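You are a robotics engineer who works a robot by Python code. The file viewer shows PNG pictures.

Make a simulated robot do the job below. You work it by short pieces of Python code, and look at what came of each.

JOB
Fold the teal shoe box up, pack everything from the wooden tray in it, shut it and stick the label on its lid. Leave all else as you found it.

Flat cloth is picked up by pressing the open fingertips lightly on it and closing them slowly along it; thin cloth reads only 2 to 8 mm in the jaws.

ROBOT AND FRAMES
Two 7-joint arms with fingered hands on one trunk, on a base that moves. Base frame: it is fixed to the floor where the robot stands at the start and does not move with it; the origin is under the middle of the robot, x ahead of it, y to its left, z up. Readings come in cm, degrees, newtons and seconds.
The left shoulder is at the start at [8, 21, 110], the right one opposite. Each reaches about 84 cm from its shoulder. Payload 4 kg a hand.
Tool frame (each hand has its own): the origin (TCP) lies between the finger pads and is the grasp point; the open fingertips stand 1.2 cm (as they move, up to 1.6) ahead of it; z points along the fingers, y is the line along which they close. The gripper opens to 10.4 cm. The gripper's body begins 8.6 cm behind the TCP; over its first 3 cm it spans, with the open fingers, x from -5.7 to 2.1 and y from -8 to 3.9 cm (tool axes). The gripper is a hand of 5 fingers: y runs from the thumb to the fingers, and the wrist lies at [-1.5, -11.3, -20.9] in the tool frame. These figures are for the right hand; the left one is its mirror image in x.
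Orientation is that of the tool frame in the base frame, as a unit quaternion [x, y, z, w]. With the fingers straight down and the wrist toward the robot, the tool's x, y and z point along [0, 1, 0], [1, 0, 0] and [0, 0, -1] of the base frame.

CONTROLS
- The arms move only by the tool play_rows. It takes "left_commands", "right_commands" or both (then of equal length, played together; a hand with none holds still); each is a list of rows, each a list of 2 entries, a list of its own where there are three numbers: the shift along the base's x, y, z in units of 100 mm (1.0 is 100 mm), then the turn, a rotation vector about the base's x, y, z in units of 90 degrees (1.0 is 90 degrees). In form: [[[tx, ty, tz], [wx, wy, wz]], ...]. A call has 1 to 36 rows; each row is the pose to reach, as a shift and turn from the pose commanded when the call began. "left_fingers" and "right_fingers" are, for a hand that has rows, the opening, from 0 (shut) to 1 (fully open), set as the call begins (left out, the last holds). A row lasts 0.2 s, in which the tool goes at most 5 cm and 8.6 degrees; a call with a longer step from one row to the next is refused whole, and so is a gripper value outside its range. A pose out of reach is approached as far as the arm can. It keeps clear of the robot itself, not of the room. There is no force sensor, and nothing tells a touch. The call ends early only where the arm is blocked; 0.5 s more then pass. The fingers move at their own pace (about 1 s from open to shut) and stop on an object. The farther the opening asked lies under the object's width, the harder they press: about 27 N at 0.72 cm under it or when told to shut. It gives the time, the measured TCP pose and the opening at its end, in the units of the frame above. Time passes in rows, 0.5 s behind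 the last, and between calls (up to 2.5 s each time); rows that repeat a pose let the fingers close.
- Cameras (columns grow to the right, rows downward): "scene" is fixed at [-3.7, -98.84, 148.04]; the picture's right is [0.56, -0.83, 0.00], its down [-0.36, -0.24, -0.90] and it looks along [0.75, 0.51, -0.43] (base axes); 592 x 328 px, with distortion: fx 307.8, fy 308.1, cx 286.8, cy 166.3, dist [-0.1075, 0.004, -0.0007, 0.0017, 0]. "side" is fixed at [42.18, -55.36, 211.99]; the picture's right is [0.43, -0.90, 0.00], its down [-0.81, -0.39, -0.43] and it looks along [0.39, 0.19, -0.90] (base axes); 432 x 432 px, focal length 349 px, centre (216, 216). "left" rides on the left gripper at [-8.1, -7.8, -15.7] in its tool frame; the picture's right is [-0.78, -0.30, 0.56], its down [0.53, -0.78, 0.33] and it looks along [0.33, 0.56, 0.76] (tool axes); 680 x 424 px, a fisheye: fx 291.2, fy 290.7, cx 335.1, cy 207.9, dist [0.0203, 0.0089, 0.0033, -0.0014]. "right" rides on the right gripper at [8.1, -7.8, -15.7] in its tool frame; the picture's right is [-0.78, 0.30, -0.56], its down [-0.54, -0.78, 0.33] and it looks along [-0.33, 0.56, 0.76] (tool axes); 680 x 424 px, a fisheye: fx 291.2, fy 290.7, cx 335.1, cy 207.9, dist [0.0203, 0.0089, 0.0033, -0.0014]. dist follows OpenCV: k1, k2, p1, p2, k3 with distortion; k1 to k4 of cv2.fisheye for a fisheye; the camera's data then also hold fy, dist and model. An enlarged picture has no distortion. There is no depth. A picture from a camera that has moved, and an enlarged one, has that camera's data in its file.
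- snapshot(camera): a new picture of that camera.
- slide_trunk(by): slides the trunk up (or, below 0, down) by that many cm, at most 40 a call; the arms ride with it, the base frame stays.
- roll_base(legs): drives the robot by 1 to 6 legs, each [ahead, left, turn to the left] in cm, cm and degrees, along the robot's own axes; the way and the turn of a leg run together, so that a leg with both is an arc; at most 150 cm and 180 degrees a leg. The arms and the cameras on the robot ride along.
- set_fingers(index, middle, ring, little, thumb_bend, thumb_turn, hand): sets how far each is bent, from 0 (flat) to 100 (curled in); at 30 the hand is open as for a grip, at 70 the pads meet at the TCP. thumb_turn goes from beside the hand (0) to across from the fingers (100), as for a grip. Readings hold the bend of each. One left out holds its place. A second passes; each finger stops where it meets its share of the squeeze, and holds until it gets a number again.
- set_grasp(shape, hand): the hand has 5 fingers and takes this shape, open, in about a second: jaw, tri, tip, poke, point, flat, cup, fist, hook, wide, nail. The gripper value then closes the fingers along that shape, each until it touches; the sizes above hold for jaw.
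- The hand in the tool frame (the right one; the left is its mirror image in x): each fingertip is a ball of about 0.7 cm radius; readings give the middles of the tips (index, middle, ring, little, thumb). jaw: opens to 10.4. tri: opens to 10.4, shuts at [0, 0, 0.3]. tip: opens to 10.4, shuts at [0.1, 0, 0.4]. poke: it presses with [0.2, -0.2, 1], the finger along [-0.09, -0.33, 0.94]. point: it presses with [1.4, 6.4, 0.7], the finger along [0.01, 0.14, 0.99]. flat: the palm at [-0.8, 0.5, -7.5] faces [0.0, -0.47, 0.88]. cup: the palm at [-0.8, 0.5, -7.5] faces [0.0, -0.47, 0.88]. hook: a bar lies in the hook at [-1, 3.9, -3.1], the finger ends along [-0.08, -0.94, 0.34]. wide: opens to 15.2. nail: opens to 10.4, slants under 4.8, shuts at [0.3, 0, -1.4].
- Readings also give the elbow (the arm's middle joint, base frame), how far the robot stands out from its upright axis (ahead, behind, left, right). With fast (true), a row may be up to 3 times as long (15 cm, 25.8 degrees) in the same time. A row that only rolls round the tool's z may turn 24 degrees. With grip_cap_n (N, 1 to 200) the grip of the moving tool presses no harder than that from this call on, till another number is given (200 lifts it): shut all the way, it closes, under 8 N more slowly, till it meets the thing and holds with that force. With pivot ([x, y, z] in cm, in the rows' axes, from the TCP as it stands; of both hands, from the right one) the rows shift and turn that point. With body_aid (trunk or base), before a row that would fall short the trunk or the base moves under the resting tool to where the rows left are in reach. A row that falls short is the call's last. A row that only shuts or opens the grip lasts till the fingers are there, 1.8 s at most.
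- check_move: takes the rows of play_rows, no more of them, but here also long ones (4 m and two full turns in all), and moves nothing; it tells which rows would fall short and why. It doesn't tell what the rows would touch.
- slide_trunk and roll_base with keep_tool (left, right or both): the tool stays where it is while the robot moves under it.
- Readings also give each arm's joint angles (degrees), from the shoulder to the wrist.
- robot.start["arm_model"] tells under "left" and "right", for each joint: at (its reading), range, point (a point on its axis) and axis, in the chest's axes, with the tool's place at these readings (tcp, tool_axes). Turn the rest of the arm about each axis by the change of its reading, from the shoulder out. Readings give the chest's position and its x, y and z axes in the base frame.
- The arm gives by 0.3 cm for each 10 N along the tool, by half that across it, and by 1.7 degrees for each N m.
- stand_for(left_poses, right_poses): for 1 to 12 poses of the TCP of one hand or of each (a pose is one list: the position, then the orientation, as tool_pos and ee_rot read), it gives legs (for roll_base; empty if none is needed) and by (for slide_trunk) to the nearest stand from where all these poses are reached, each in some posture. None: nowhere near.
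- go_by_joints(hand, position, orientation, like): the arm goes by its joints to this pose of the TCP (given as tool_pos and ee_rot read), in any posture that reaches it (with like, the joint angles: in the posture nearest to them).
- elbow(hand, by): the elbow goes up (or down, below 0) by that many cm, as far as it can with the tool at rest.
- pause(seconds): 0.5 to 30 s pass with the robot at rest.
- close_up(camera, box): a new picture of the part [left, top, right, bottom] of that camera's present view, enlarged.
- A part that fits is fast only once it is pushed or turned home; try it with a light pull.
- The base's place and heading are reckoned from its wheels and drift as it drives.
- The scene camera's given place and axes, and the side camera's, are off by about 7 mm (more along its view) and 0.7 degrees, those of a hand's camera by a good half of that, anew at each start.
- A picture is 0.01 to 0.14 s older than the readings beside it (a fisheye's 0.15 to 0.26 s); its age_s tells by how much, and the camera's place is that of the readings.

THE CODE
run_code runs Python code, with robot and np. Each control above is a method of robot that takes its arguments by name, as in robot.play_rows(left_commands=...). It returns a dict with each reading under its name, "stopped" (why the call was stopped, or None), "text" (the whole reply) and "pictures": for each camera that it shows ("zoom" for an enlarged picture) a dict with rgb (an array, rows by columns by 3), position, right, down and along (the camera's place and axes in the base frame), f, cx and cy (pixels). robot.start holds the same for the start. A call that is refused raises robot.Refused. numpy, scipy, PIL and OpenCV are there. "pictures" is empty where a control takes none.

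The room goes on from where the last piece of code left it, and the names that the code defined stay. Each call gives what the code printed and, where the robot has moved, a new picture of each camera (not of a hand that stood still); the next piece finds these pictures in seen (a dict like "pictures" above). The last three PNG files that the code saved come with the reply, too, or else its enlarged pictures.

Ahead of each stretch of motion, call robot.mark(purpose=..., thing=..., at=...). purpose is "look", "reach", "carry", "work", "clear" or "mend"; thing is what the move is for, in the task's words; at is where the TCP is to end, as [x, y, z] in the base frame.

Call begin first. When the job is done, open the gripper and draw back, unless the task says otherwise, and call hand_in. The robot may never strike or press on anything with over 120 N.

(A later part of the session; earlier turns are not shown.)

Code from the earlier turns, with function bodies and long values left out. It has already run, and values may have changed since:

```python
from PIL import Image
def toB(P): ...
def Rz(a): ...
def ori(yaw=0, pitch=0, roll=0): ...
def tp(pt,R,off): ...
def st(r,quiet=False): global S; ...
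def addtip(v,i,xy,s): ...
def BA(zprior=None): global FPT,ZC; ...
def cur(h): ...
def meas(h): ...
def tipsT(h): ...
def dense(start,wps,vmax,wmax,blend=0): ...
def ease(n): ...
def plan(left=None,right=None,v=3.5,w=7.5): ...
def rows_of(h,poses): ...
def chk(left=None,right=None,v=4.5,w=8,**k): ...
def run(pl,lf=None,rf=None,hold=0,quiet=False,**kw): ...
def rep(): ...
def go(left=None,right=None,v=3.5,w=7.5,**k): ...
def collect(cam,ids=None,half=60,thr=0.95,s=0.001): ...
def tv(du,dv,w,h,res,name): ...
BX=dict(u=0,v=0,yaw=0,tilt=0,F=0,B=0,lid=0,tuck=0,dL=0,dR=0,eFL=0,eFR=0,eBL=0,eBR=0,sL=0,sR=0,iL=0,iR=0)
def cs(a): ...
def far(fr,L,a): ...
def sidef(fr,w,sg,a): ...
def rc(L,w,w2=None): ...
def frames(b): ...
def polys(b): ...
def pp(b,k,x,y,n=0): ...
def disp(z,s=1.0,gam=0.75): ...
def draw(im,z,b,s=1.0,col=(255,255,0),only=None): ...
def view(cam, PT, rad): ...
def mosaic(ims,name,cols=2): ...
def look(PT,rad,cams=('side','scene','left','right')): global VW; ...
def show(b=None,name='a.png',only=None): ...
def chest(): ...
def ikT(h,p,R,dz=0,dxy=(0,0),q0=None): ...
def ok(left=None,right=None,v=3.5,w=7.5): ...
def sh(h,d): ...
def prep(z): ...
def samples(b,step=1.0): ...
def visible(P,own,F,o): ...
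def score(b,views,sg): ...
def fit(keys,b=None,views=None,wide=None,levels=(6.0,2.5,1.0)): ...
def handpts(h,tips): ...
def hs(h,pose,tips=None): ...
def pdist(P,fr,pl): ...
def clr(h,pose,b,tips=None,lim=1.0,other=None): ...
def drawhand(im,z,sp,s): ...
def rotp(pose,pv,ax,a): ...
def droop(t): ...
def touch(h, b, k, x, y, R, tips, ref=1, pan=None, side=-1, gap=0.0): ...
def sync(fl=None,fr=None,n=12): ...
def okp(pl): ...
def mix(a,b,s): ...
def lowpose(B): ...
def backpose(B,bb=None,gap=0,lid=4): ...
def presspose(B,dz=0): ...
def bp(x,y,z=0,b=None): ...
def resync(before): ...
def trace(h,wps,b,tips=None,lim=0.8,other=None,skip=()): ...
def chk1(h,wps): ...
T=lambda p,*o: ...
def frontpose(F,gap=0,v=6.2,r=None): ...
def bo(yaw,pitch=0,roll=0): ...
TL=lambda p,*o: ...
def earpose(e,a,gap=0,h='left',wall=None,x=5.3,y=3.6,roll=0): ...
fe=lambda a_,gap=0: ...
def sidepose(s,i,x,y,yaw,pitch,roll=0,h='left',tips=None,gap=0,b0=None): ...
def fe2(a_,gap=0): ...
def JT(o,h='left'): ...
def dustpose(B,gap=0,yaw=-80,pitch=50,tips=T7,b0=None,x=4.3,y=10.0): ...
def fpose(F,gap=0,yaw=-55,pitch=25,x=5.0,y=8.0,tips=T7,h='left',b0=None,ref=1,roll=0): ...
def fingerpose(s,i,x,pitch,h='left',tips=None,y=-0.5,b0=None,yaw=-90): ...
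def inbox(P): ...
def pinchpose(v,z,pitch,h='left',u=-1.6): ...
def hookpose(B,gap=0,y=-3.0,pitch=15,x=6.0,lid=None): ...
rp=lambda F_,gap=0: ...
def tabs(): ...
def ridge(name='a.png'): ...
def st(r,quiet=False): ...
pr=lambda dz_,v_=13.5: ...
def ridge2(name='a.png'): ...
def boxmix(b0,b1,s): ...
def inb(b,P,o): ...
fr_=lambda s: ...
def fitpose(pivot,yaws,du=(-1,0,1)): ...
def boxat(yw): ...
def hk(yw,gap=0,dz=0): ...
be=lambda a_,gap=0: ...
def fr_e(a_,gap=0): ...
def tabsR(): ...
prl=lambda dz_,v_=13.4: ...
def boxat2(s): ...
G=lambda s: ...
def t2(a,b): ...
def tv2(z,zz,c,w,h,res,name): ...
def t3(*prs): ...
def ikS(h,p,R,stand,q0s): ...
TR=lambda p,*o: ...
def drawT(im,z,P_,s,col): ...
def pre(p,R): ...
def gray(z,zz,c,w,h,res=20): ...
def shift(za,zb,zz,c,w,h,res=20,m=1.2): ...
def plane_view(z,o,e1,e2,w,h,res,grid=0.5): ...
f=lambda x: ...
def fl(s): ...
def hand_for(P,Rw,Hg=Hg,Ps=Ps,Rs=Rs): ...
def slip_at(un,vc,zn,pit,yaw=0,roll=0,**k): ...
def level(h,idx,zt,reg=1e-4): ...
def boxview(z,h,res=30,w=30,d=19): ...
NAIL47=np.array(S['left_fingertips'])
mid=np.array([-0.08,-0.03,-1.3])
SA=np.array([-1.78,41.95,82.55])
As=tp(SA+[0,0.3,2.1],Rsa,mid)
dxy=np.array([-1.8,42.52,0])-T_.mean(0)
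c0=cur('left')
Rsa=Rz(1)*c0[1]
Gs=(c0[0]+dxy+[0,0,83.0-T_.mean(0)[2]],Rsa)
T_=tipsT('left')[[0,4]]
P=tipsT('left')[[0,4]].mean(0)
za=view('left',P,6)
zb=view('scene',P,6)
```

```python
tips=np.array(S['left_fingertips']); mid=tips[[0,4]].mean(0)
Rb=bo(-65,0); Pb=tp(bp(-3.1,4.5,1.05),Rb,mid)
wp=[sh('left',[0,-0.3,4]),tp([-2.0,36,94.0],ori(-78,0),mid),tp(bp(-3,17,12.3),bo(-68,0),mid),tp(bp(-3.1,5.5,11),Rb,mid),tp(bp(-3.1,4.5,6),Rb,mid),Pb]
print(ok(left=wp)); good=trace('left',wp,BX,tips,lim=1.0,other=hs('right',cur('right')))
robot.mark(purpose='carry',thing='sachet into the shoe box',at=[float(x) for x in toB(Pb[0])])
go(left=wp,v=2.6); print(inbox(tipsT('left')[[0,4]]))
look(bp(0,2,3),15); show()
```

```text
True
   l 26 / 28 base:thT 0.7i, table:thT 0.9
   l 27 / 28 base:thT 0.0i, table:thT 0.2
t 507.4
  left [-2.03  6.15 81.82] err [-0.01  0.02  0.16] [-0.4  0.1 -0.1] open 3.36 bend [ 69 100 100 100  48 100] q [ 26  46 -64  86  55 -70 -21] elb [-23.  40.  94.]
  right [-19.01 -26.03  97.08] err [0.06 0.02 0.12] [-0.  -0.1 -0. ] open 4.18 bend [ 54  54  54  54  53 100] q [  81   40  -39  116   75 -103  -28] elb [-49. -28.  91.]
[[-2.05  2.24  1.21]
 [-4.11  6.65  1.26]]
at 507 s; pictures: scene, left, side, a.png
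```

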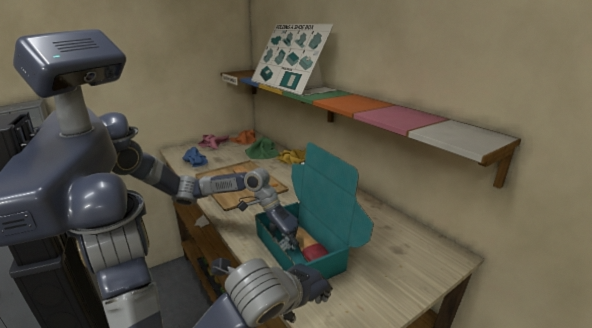

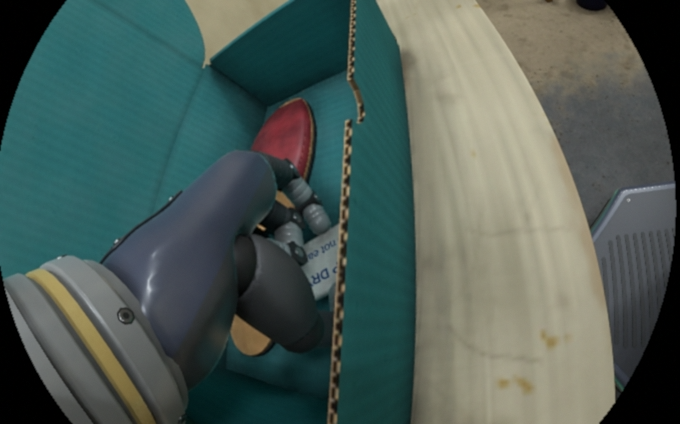

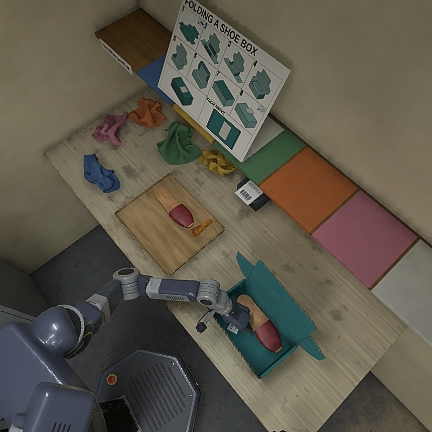

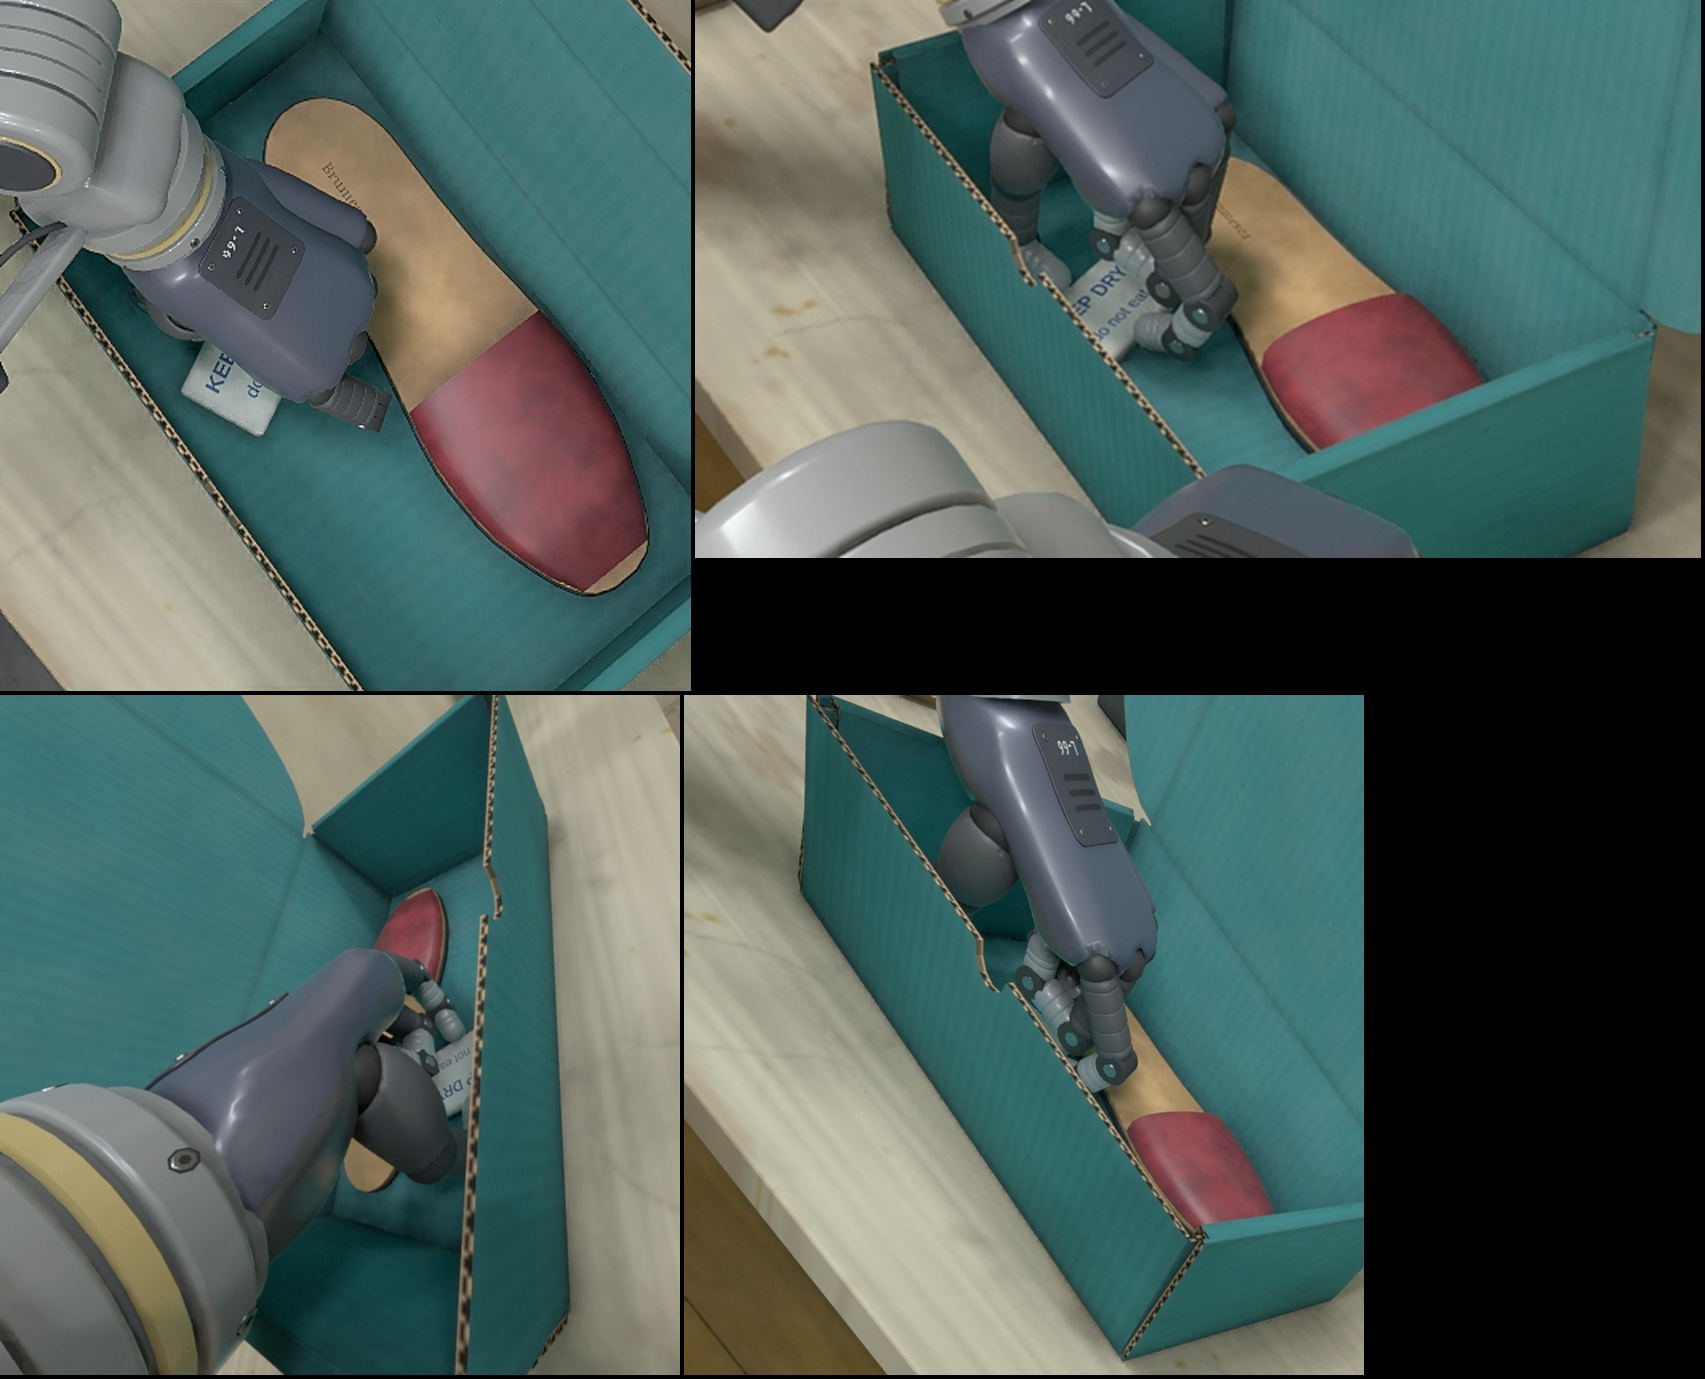

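```python
SHp=np.array([13.6,42.92,82.55]); Rsh=ori(86.7,0); mid=np.array([-0.05,0,-1.37])
Ash=tp(SHp+[0,0,2.6],Rsh,mid); Gsh=tp(SHp+[0,0,0.45],Rsh,mid)
wp=[sh('left',[0,0,5]),tp(bp(-3.1,6.5,12.5),bo(-58,0),mid),tp([-1,24,96],ori(-22,0),mid),tp([4,37,94.5],ori(35,0),mid),tp([11.5,42,90],ori(78,0),mid),Ash]
print(ok(left=wp+[Gsh])); good=trace('left',wp,BX,NAIL47,lim=2.0,skip=('base','table')); print(ikT('left',*Gsh,q0=[-20,40,60,90,-40,-90,0])[:3])
```

```text
True
   l 0 / 39 F:thB 1.1i
   l 1 / 39 F:thB 1.2i
   l 2 / 39 F:thB 1.3i
(array([-11.25,  64.33,  59.06,  43.6 , -85.93, -78.26,  73.48]), np.float64(1.7404671430534636e-14), np.float64(36.743720626035284))
at 507 s; pictures: scene, side
```

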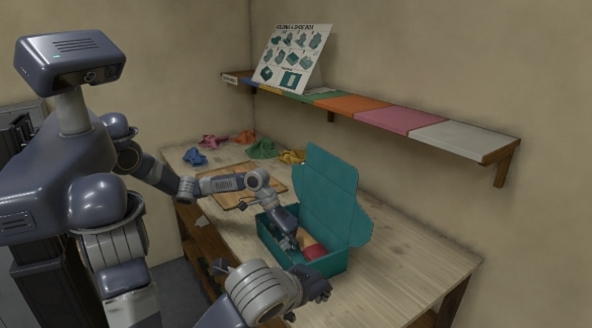

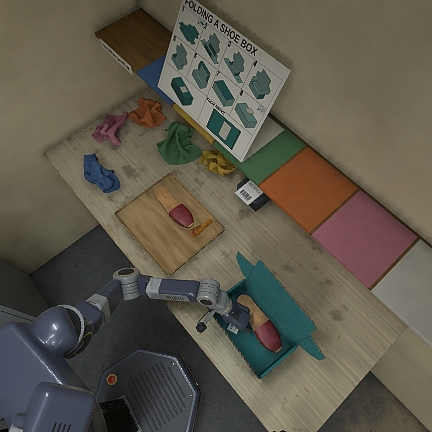

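```python
print(ikT('left',*Gsh,q0=[-20,40,60,90,-40,-90,0])[3].round(0)); print(pp(BX,'dL',7.6,12.15).round(1),pp(BX,'dL',7.6,6.7).round(1))
robot.mark(purpose='clear',thing='sachet in the shoe box',at=[float(x) for x in toB(wp[1][0])])
run({'left':[cur('left')]},lf=0.46,hold=1,quiet=True)
robot.mark(purpose='reach',thing='shoehorn in the wooden tray',at=[float(x) for x in toB(Gsh[0])])
go(left=wp[:2],v=3.5,quiet=True)
go(left=wp[2:],v=3.8,w=8.3,lf=0.36); print(tipsT('left')[[0,4]],S['left_fingertips'])
P=np.array([13,43,83]); za=view('left',P,8); zb=view('side',P,9); zc=view('scene',P,7)
mosaic([tv2(za,82.85,(13,43),16,16,40,None),tv2(zb,82.85,(13,43),16,16,40,None),disp(zc,1.5)],'a.png')
```

```text
[[-41.  32. 122.]
 [-41.  32. 115.]
 [-34.  29. 111.]
 [-17.  21. 101.]
 [ -8.  26. 102.]
 [ 11.  32. 103.]
 [ 12.  36.  97.]]
[ 11.7  21.1 102.7] [11.3 21.1 97.3]
t 515.9
  left [13.63 42.86 84.04] err [ 0.08 -0.06  0.26] [ 0.2 -0.2 -0.3] open 3.67 bend [ 66  93  95  96  45 100] q [  24   61  -44   47    0 -102   94] elb [-17.  40.  99.]
  right [-19.01 -25.98  97.1 ] err [0.06 0.08 0.14] [-0.  -0.1 -0. ] open 4.18 bend [ 54  54  54  54  53 100] q [  81   40  -39  116   75 -103  -28] elb [-48. -28.  91.]
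[[14.02 45.45 85.47]
 [13.68 40.12 85.54]] [[-0.23, 2.61, -1.42], [0.9, -0.31, -4.73], [2.46, -0.66, -5.58], [3.56, -0.65, -6.15], [-0.22, -2.73, -1.51]]
at 516 s; pictures: scene, left, side, a.png
```

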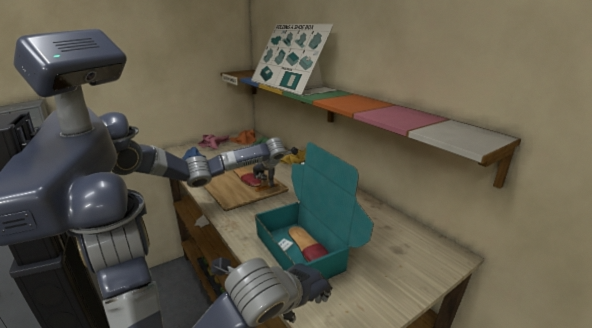

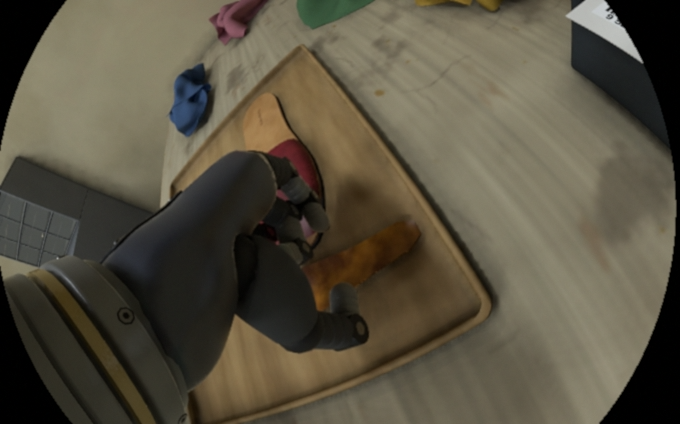

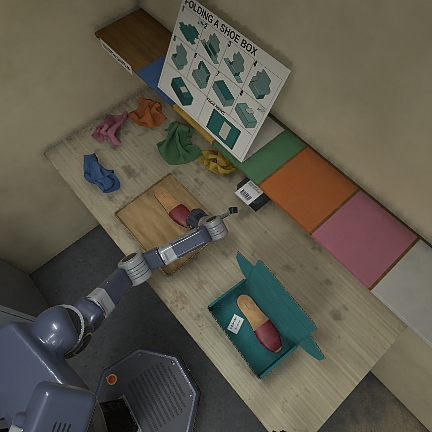

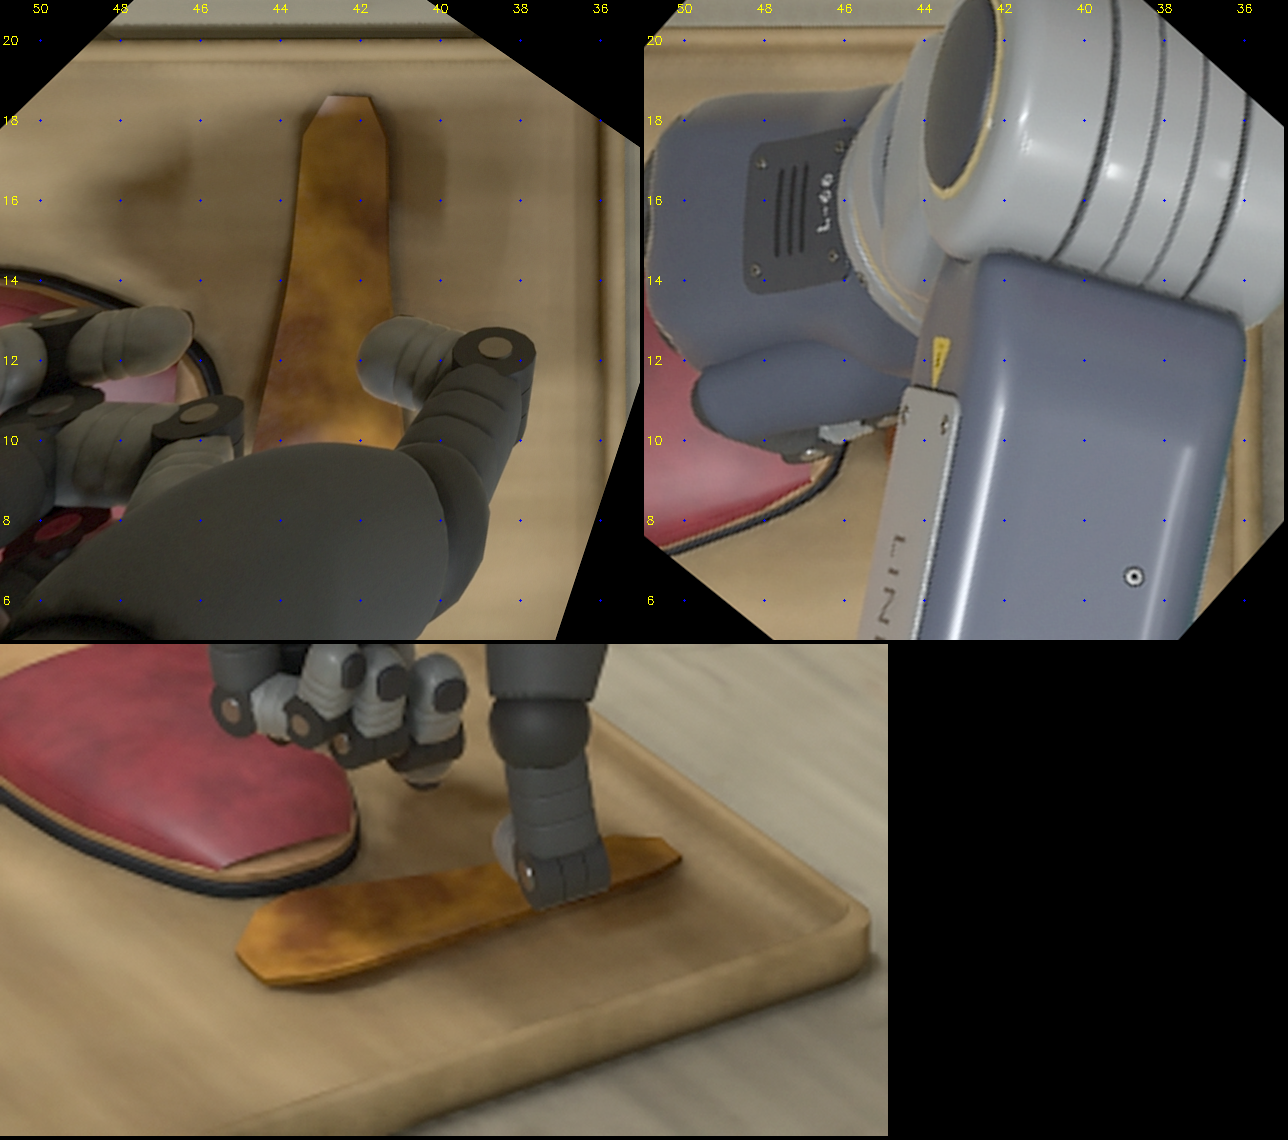

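```python
T_=tipsT('left')[[0,4]]; dxy=np.array([13.85,42.65,0])-T_.mean(0); dxy[2]=0
c0=cur('left'); Gsh=(c0[0]+dxy+[0,0,83.07-T_.mean(0)[2]],c0[1])
go(left=[(c0[0]+dxy+[0,0,-0.8],c0[1]),Gsh],v=0.9); T_=tipsT('left')[[0,4]]; print(T_)
if abs(T_[0,2]-T_[1,2])<0.2 and T_[:,2].max()<83.42:
    run({'left':[Gsh]},lf=0.0,grip_cap_n=5,hold=2); print(tipsT('left')[[0,4]])
    if S['left_opening']>1.5:
        robot.mark(purpose='carry',thing='shoehorn into the shoe box',at=[float(x) for x in toB(bp(0.3,3.5,0.5))])
        go(left=[sh('left',[0,0,3])],v=0.8); print(tipsT('left')[[0,4]])
P=tipsT('left')[[0,4]].mean(0); za=view('left',P,7); zb=view('scene',P,7); mosaic([disp(za),disp(zb,1.6)],'a.png')
```

```text
t 516.8
  left [13.52 42.61 81.88] err [-0.03 -0.18  0.54] [ 0.3 -0.4 -0.4] open 3.72 bend [ 67  93  95  96  45 100] q [ 23  60 -44  44   0 -99  96] elb [-18.  40.  99.]
  right [-19.08 -26.01  96.9 ] err [-0.01  0.05 -0.06] [-0.  -0.1 -0. ] open 4.18 bend [ 54  54  54  54  53 100] q [  81   40  -39  116   75 -103  -28] elb [-48. -28.  91.]
[[13.91 45.19 83.32]
 [13.46 39.92 83.33]]
t 517.9
  left [13.55 42.59 81.83] err [ 0.   -0.2   0.49] [ 0.3 -0.4 -0.4] open 2.45 bend [ 72  93  95  97  50 100] q [ 24  60 -44  45   0 -99  96] elb [-18.  40.  99.]
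  right [-19.08 -25.98  96.97] err [-0.    0.08  0.01] [-0.  -0.1 -0. ] open 4.18 bend [ 54  54  54  54  53 100] q [  81   40  -39  116   75 -103  -28] elb [-48. -28.  91.]
[[13.97 44.23 83.31]
 [13.52 40.36 83.34]]
t 519.3
  left [13.48 42.69 84.58] err [-0.07 -0.1   0.24] [ 0.1 -0.1 -0.3] open 1.96 bend [ 72 100 100 100  50 100] q [  24   62  -45   47    2 -103   94] elb [-17.  40. 100.]
  right [-19.05 -25.94  96.99] err [0.03 0.12 0.03] [-0.1  0.1 -0. ] open 4.18 bend [ 54  54  54  54  53 100] q [  81   40  -39  116   75 -103  -28] elb [-48. -28.  91.]
[[13.9  44.33 86.05]
 [13.69 40.81 86.08]]
at 519 s; pictures: scene, left, side, a.png
```

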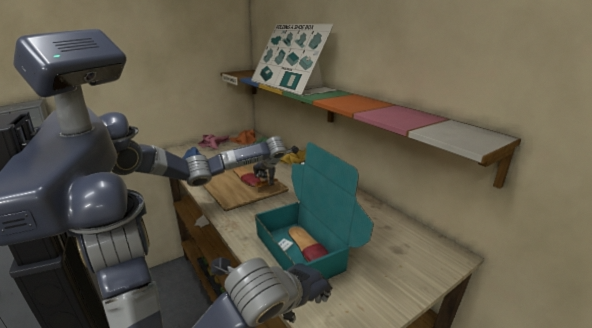

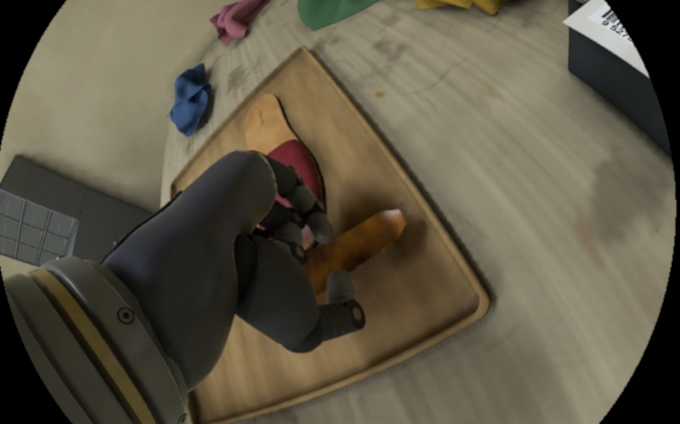

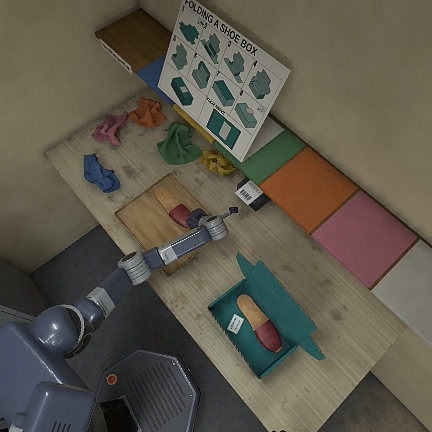

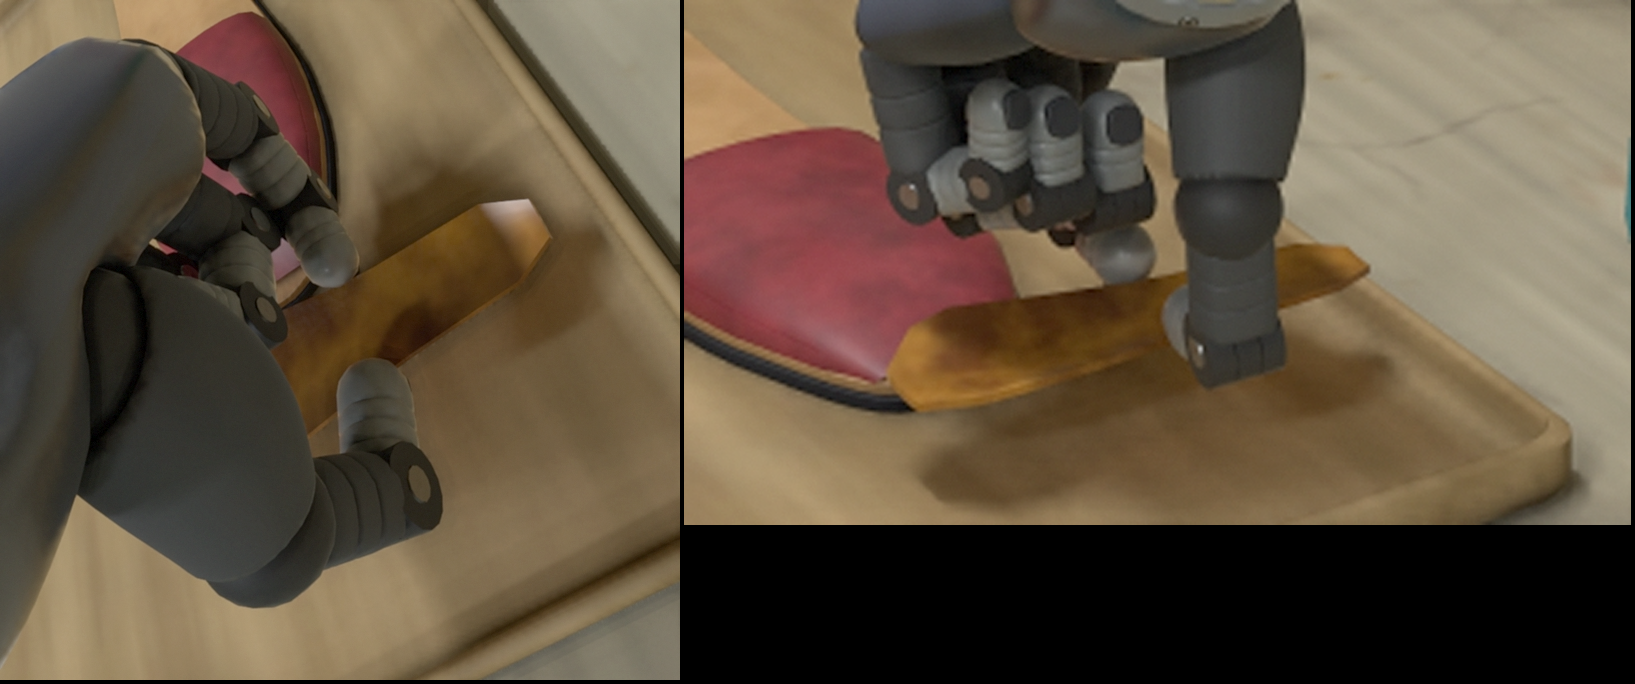

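```python
tips=np.array(S['left_fingertips']); mid=tips[[0,4]].mean(0)
Rb=bo(0,4); Pb=tp(bp(1.0,3.3,1.85),Rb,mid)
wp=[sh('left',[-0.5,0,3]),tp([8,39,93.5],ori(58,0),mid),tp([1.5,27,95.3],ori(18,0),mid),tp(bp(0.3,12,12.8),bo(2,2),mid),tp(bp(0.7,3.6,11.2),Rb,mid),tp(bp(1.0,3.3,6),Rb,mid),Pb]
g1=ok(left=wp); g2=trace('left',wp,BX,tips,lim=1.0,other=hs('right',cur('right'))); print(g1,g2)
if g1 and g2:
    robot.mark(purpose='carry',thing='shoehorn into the shoe box',at=[float(x) for x in toB(Pb[0])])
    go(left=wp,v=2.6,w=6.5); print(inbox(tipsT('left')[[0,4]]))
    look(bp(0,2,3),15); show()
```

```text
l 32 / 33 base:thT 0.7i, table:thT 0.9
True True
t 524.9
  left [ 2.07  4.64 82.85] err [ 0.06 -0.29  0.45] [-0.1 -0.5 -0.1] open 2.05 bend [ 73 100 100 100  50 100] q [ 11  48 -68  86   8 -84  62] elb [-20.  35.  95.]
  right [-19.15 -25.96  97.04] err [-0.07  0.1   0.08] [-0.  -0.1 -0. ] open 4.18 bend [ 54  54  54  54  53 100] q [  81   40  -39  116   75 -103  -28] elb [-49. -28.  91.]
[[ 2.73  3.05  2.42]
 [-0.65  3.01  2.05]]
at 525 s; pictures: scene, left, side, a.png
```

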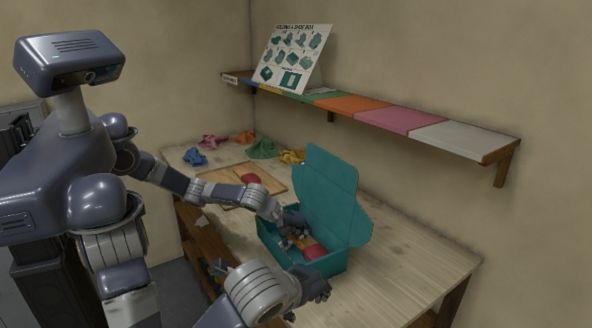

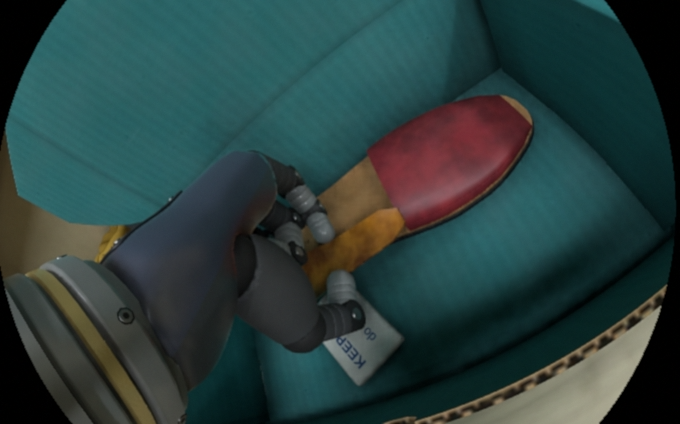

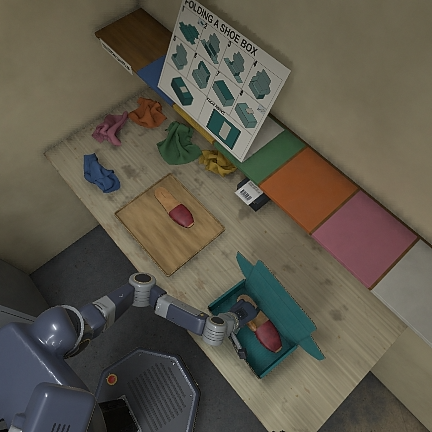

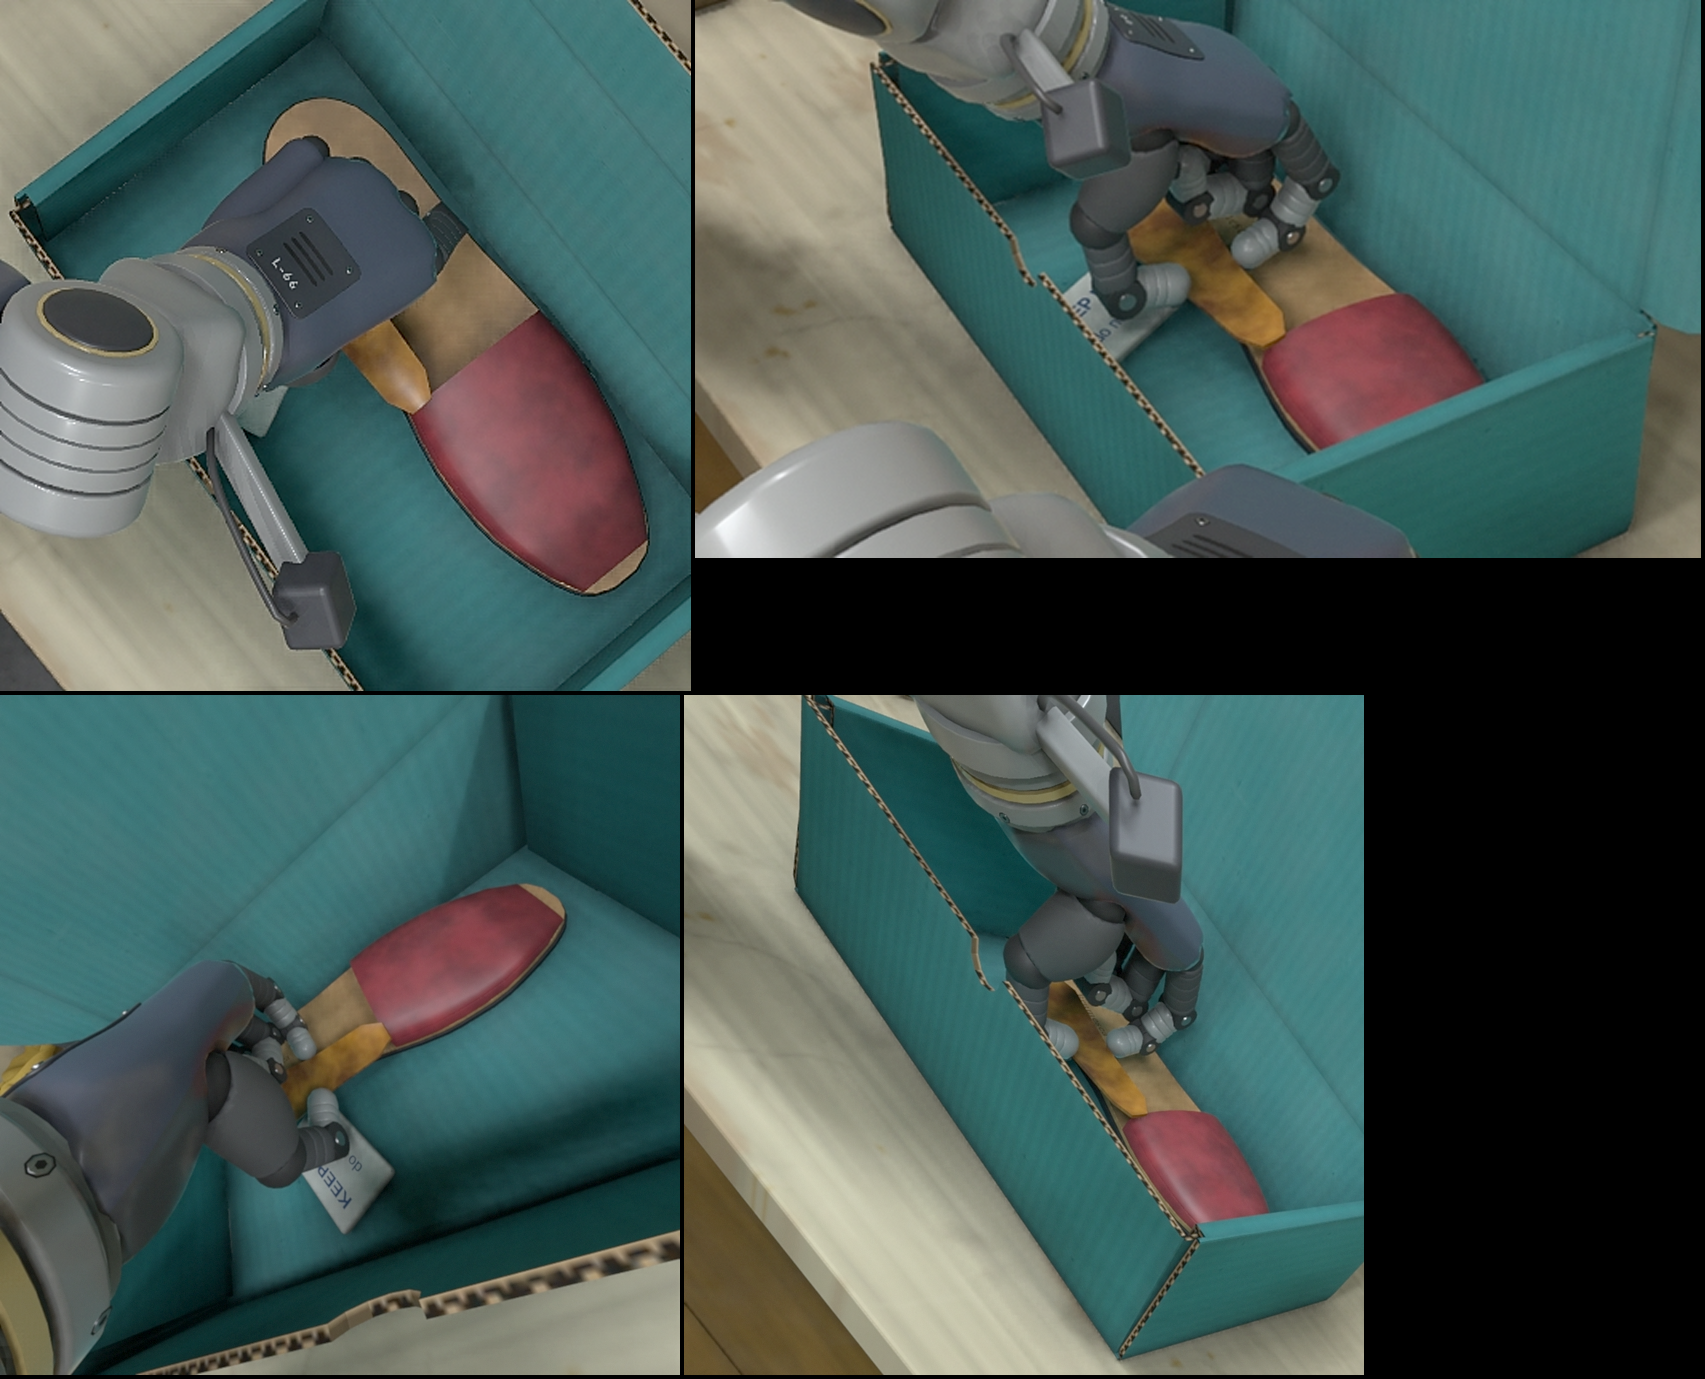

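```python
zs=view('side',[10,56,83],16); Image.fromarray(tv2(zs,83.05,(10,55),32,14,40,None)).save('b.png')
go(left=[sh('left',[0,0.9,-0.35])],quiet=True)
robot.mark(purpose='clear',thing='shoehorn in the shoe box',at=[float(x) for x in toB(bp(0.5,5,11))])
run({'left':[cur('left')]},lf=0.40,hold=1,quiet=True)
R2=ori(0,0.5,-2); A2=(np.array([10.5,54.0,88.0]),R2)
wp=[sh('left',[-0.2,0,5]),(bp(0.3,6,12),bo(0,4)),(np.array([2.5,26,95]),ori(-2,2)),(np.array([9,47,92.5]),R2),A2]
g1=ok(left=wp); g2=trace('left',wp,BX,NAIL47,lim=1.0,skip=('base','table')); print(g1,g2)
if g1 and g2:
    robot.mark(purpose='reach',thing='second slipper in the wooden tray',at=[float(x) for x in toB([10.5,54,84])])
    go(left=wp,v=4.0)
    st(robot.set_grasp(shape='tri',hand='left'),True)
    zl=view('left',[10,54,83],14); zb=view('side',bp(0,0,1),16)
    mosaic([tv2(zl,83.0,(10,55),28,14,30,None),boxview(zb,0.8,28)],'a.png')
```

```text
l 0 / 33 B:indP 0.5i
   l 1 / 33 B:indP 0.7i
   l 2 / 33 B:indP 0.9i, lid:indP 0.9i
True True
t 531.2
  left [10.33 53.97 88.08] err [-0.17 -0.03  0.08] [ 0.2 -0.1 -0.3] open 4.3 bend [ 64  93  95  96  41 100] q [ 63  56 -44  69  46 -74 -10] elb [-29.  52.  97.]
  right [-18.92 -25.86  97.09] err [0.15 0.2  0.13] [-0.1  0.1 -0. ] open 4.18 bend [ 54  54  54  54  53 100] q [  81   40  -39  116   75 -103  -28] elb [-49. -28.  91.]
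at 532 s; pictures: scene, left, side, b.png, a.png
```

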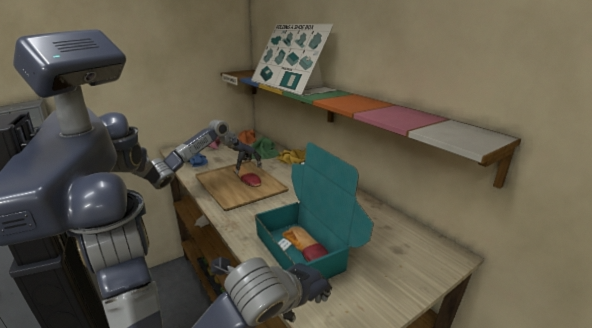

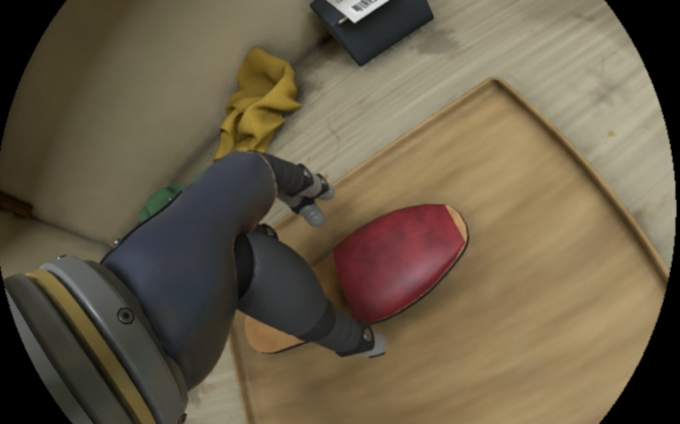

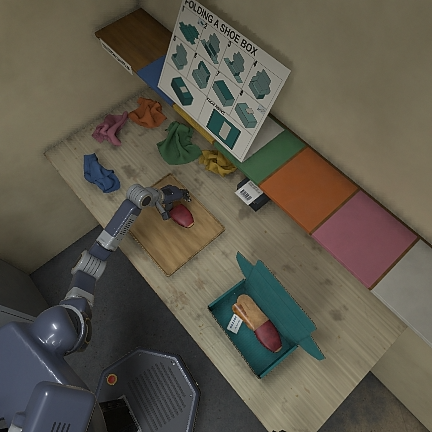

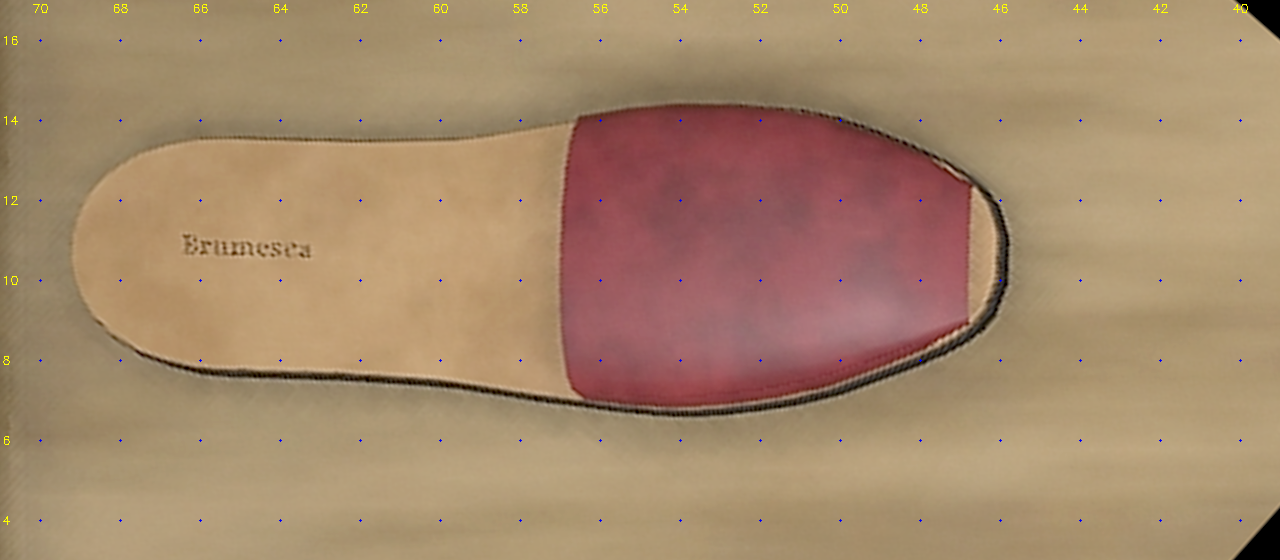

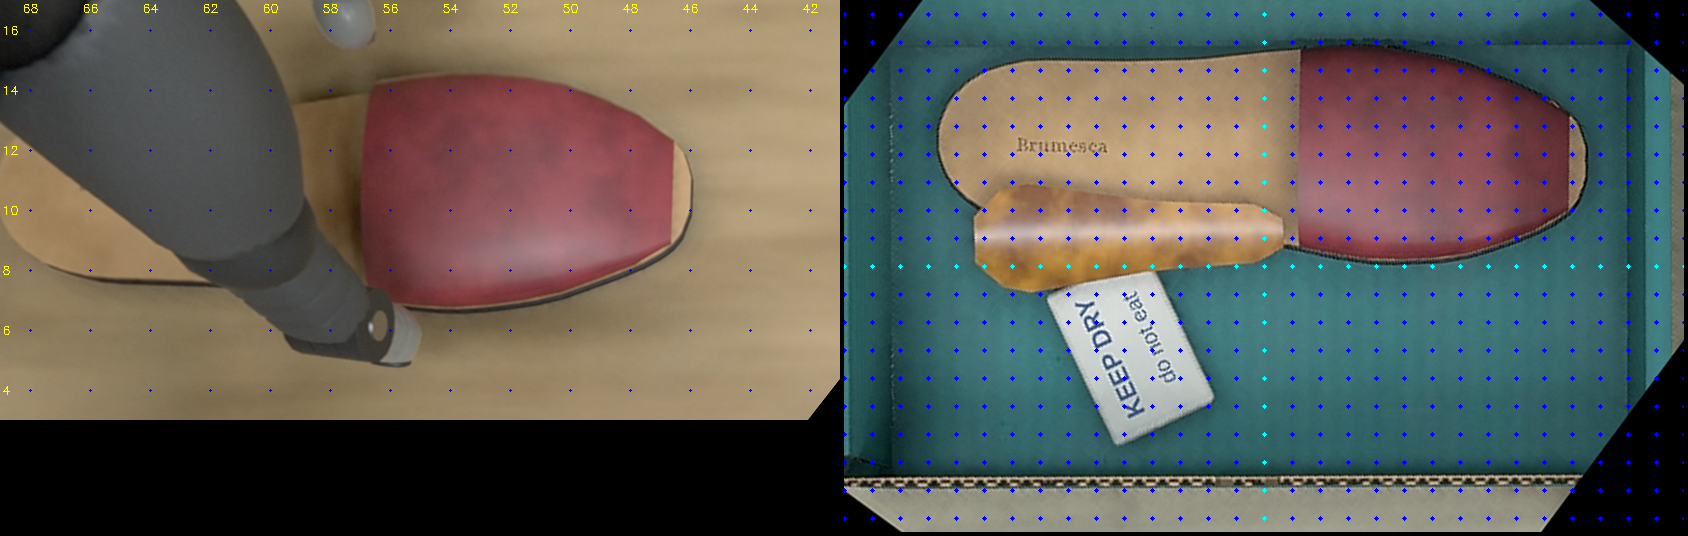

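```python
R2=ori(0,0.5,-1.0); G2=(np.array([10.55,54.15,83.85]),R2)
go(left=[(G2[0]+[0,0,1.5],R2),G2],v=1.6,lf=0.86,grip_cap_n=18,quiet=True); print(tipsT('left')[[0,1,4]])
run({'left':[G2]},lf=0.0,hold=4); print(tipsT('left')[[0,1,4]])
if 6.3<S['left_opening']<7.6:
    H0=np.array([10.55,69.2,82.55]); c0=cur('left')
    def pz(a,dv): q=rotp(c0,H0,[1,0,0],-a); return (q[0]+[0,dv,0],q[1])
    wp=[pz(4.5,0),pz(6.8,-3.5),pz(6.8,-11),pz(3.5,-14.2)]
    robot.mark(purpose='work',thing='second slipper: rest its toe on the tray rim for a deeper grip',at=[float(x) for x in toB(wp[-1][0])])
    go(left=wp,v=1.6); print(tipsT('left')[[0,1,4]])
P=meas('left')[0]; zl=view('left',P,14); zs=view('side',P,16); zc=view('scene',P,9)
mosaic([tv2(zl,83.7,(10,43),28,14,30,None),tv2(zs,83.7,(10,43),28,14,30,None),disp(zc,1.8)],'a.png')
```

```text
[[15.61 53.24 83.52]
 [15.63 54.94 83.54]
 [ 5.25 54.02 83.62]]
t 535.2
  left [10.49 54.06 83.99] err [-0.06 -0.09  0.14] [-0.2 -0.1 -0.3] open 6.66 bend [43 44 97 98 45 99] q [ 62  52 -45  66  44 -69 -13] elb [-30.  51.  95.]
  right [-18.92 -25.86  97.08] err [0.15 0.2  0.12] [-0.1  0.1 -0. ] open 4.18 bend [ 54  54  54  54  53 100] q [  81   40  -39  116   75 -103  -28] elb [-49. -28.  91.]
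[[14.76 53.14 83.65]
 [14.6  54.93 83.6 ]
 [ 6.41 54.07 83.59]]
t 537.9
  left [10.37 40.11 85.05] err [-0.18  0.05  0.28] [-0.2 -0.2 -0.1] open 6.5 bend [ 45  45  97  98  45 100] q [ 55  46 -50  82  36 -73   9] elb [-29.  48.  93.]
  right [-18.94 -25.86  97.09] err [0.13 0.19 0.13] [-0.1  0.1 -0. ] open 4.18 bend [ 54  54  54  54  53 100] q [  81   40  -39  116   75 -103  -28] elb [-49. -28.  91.]
[[14.43 39.26 84.74]
 [14.37 40.96 84.66]
 [ 6.31 40.14 84.68]]
at 538 s; pictures: scene, left, side, a.png
```

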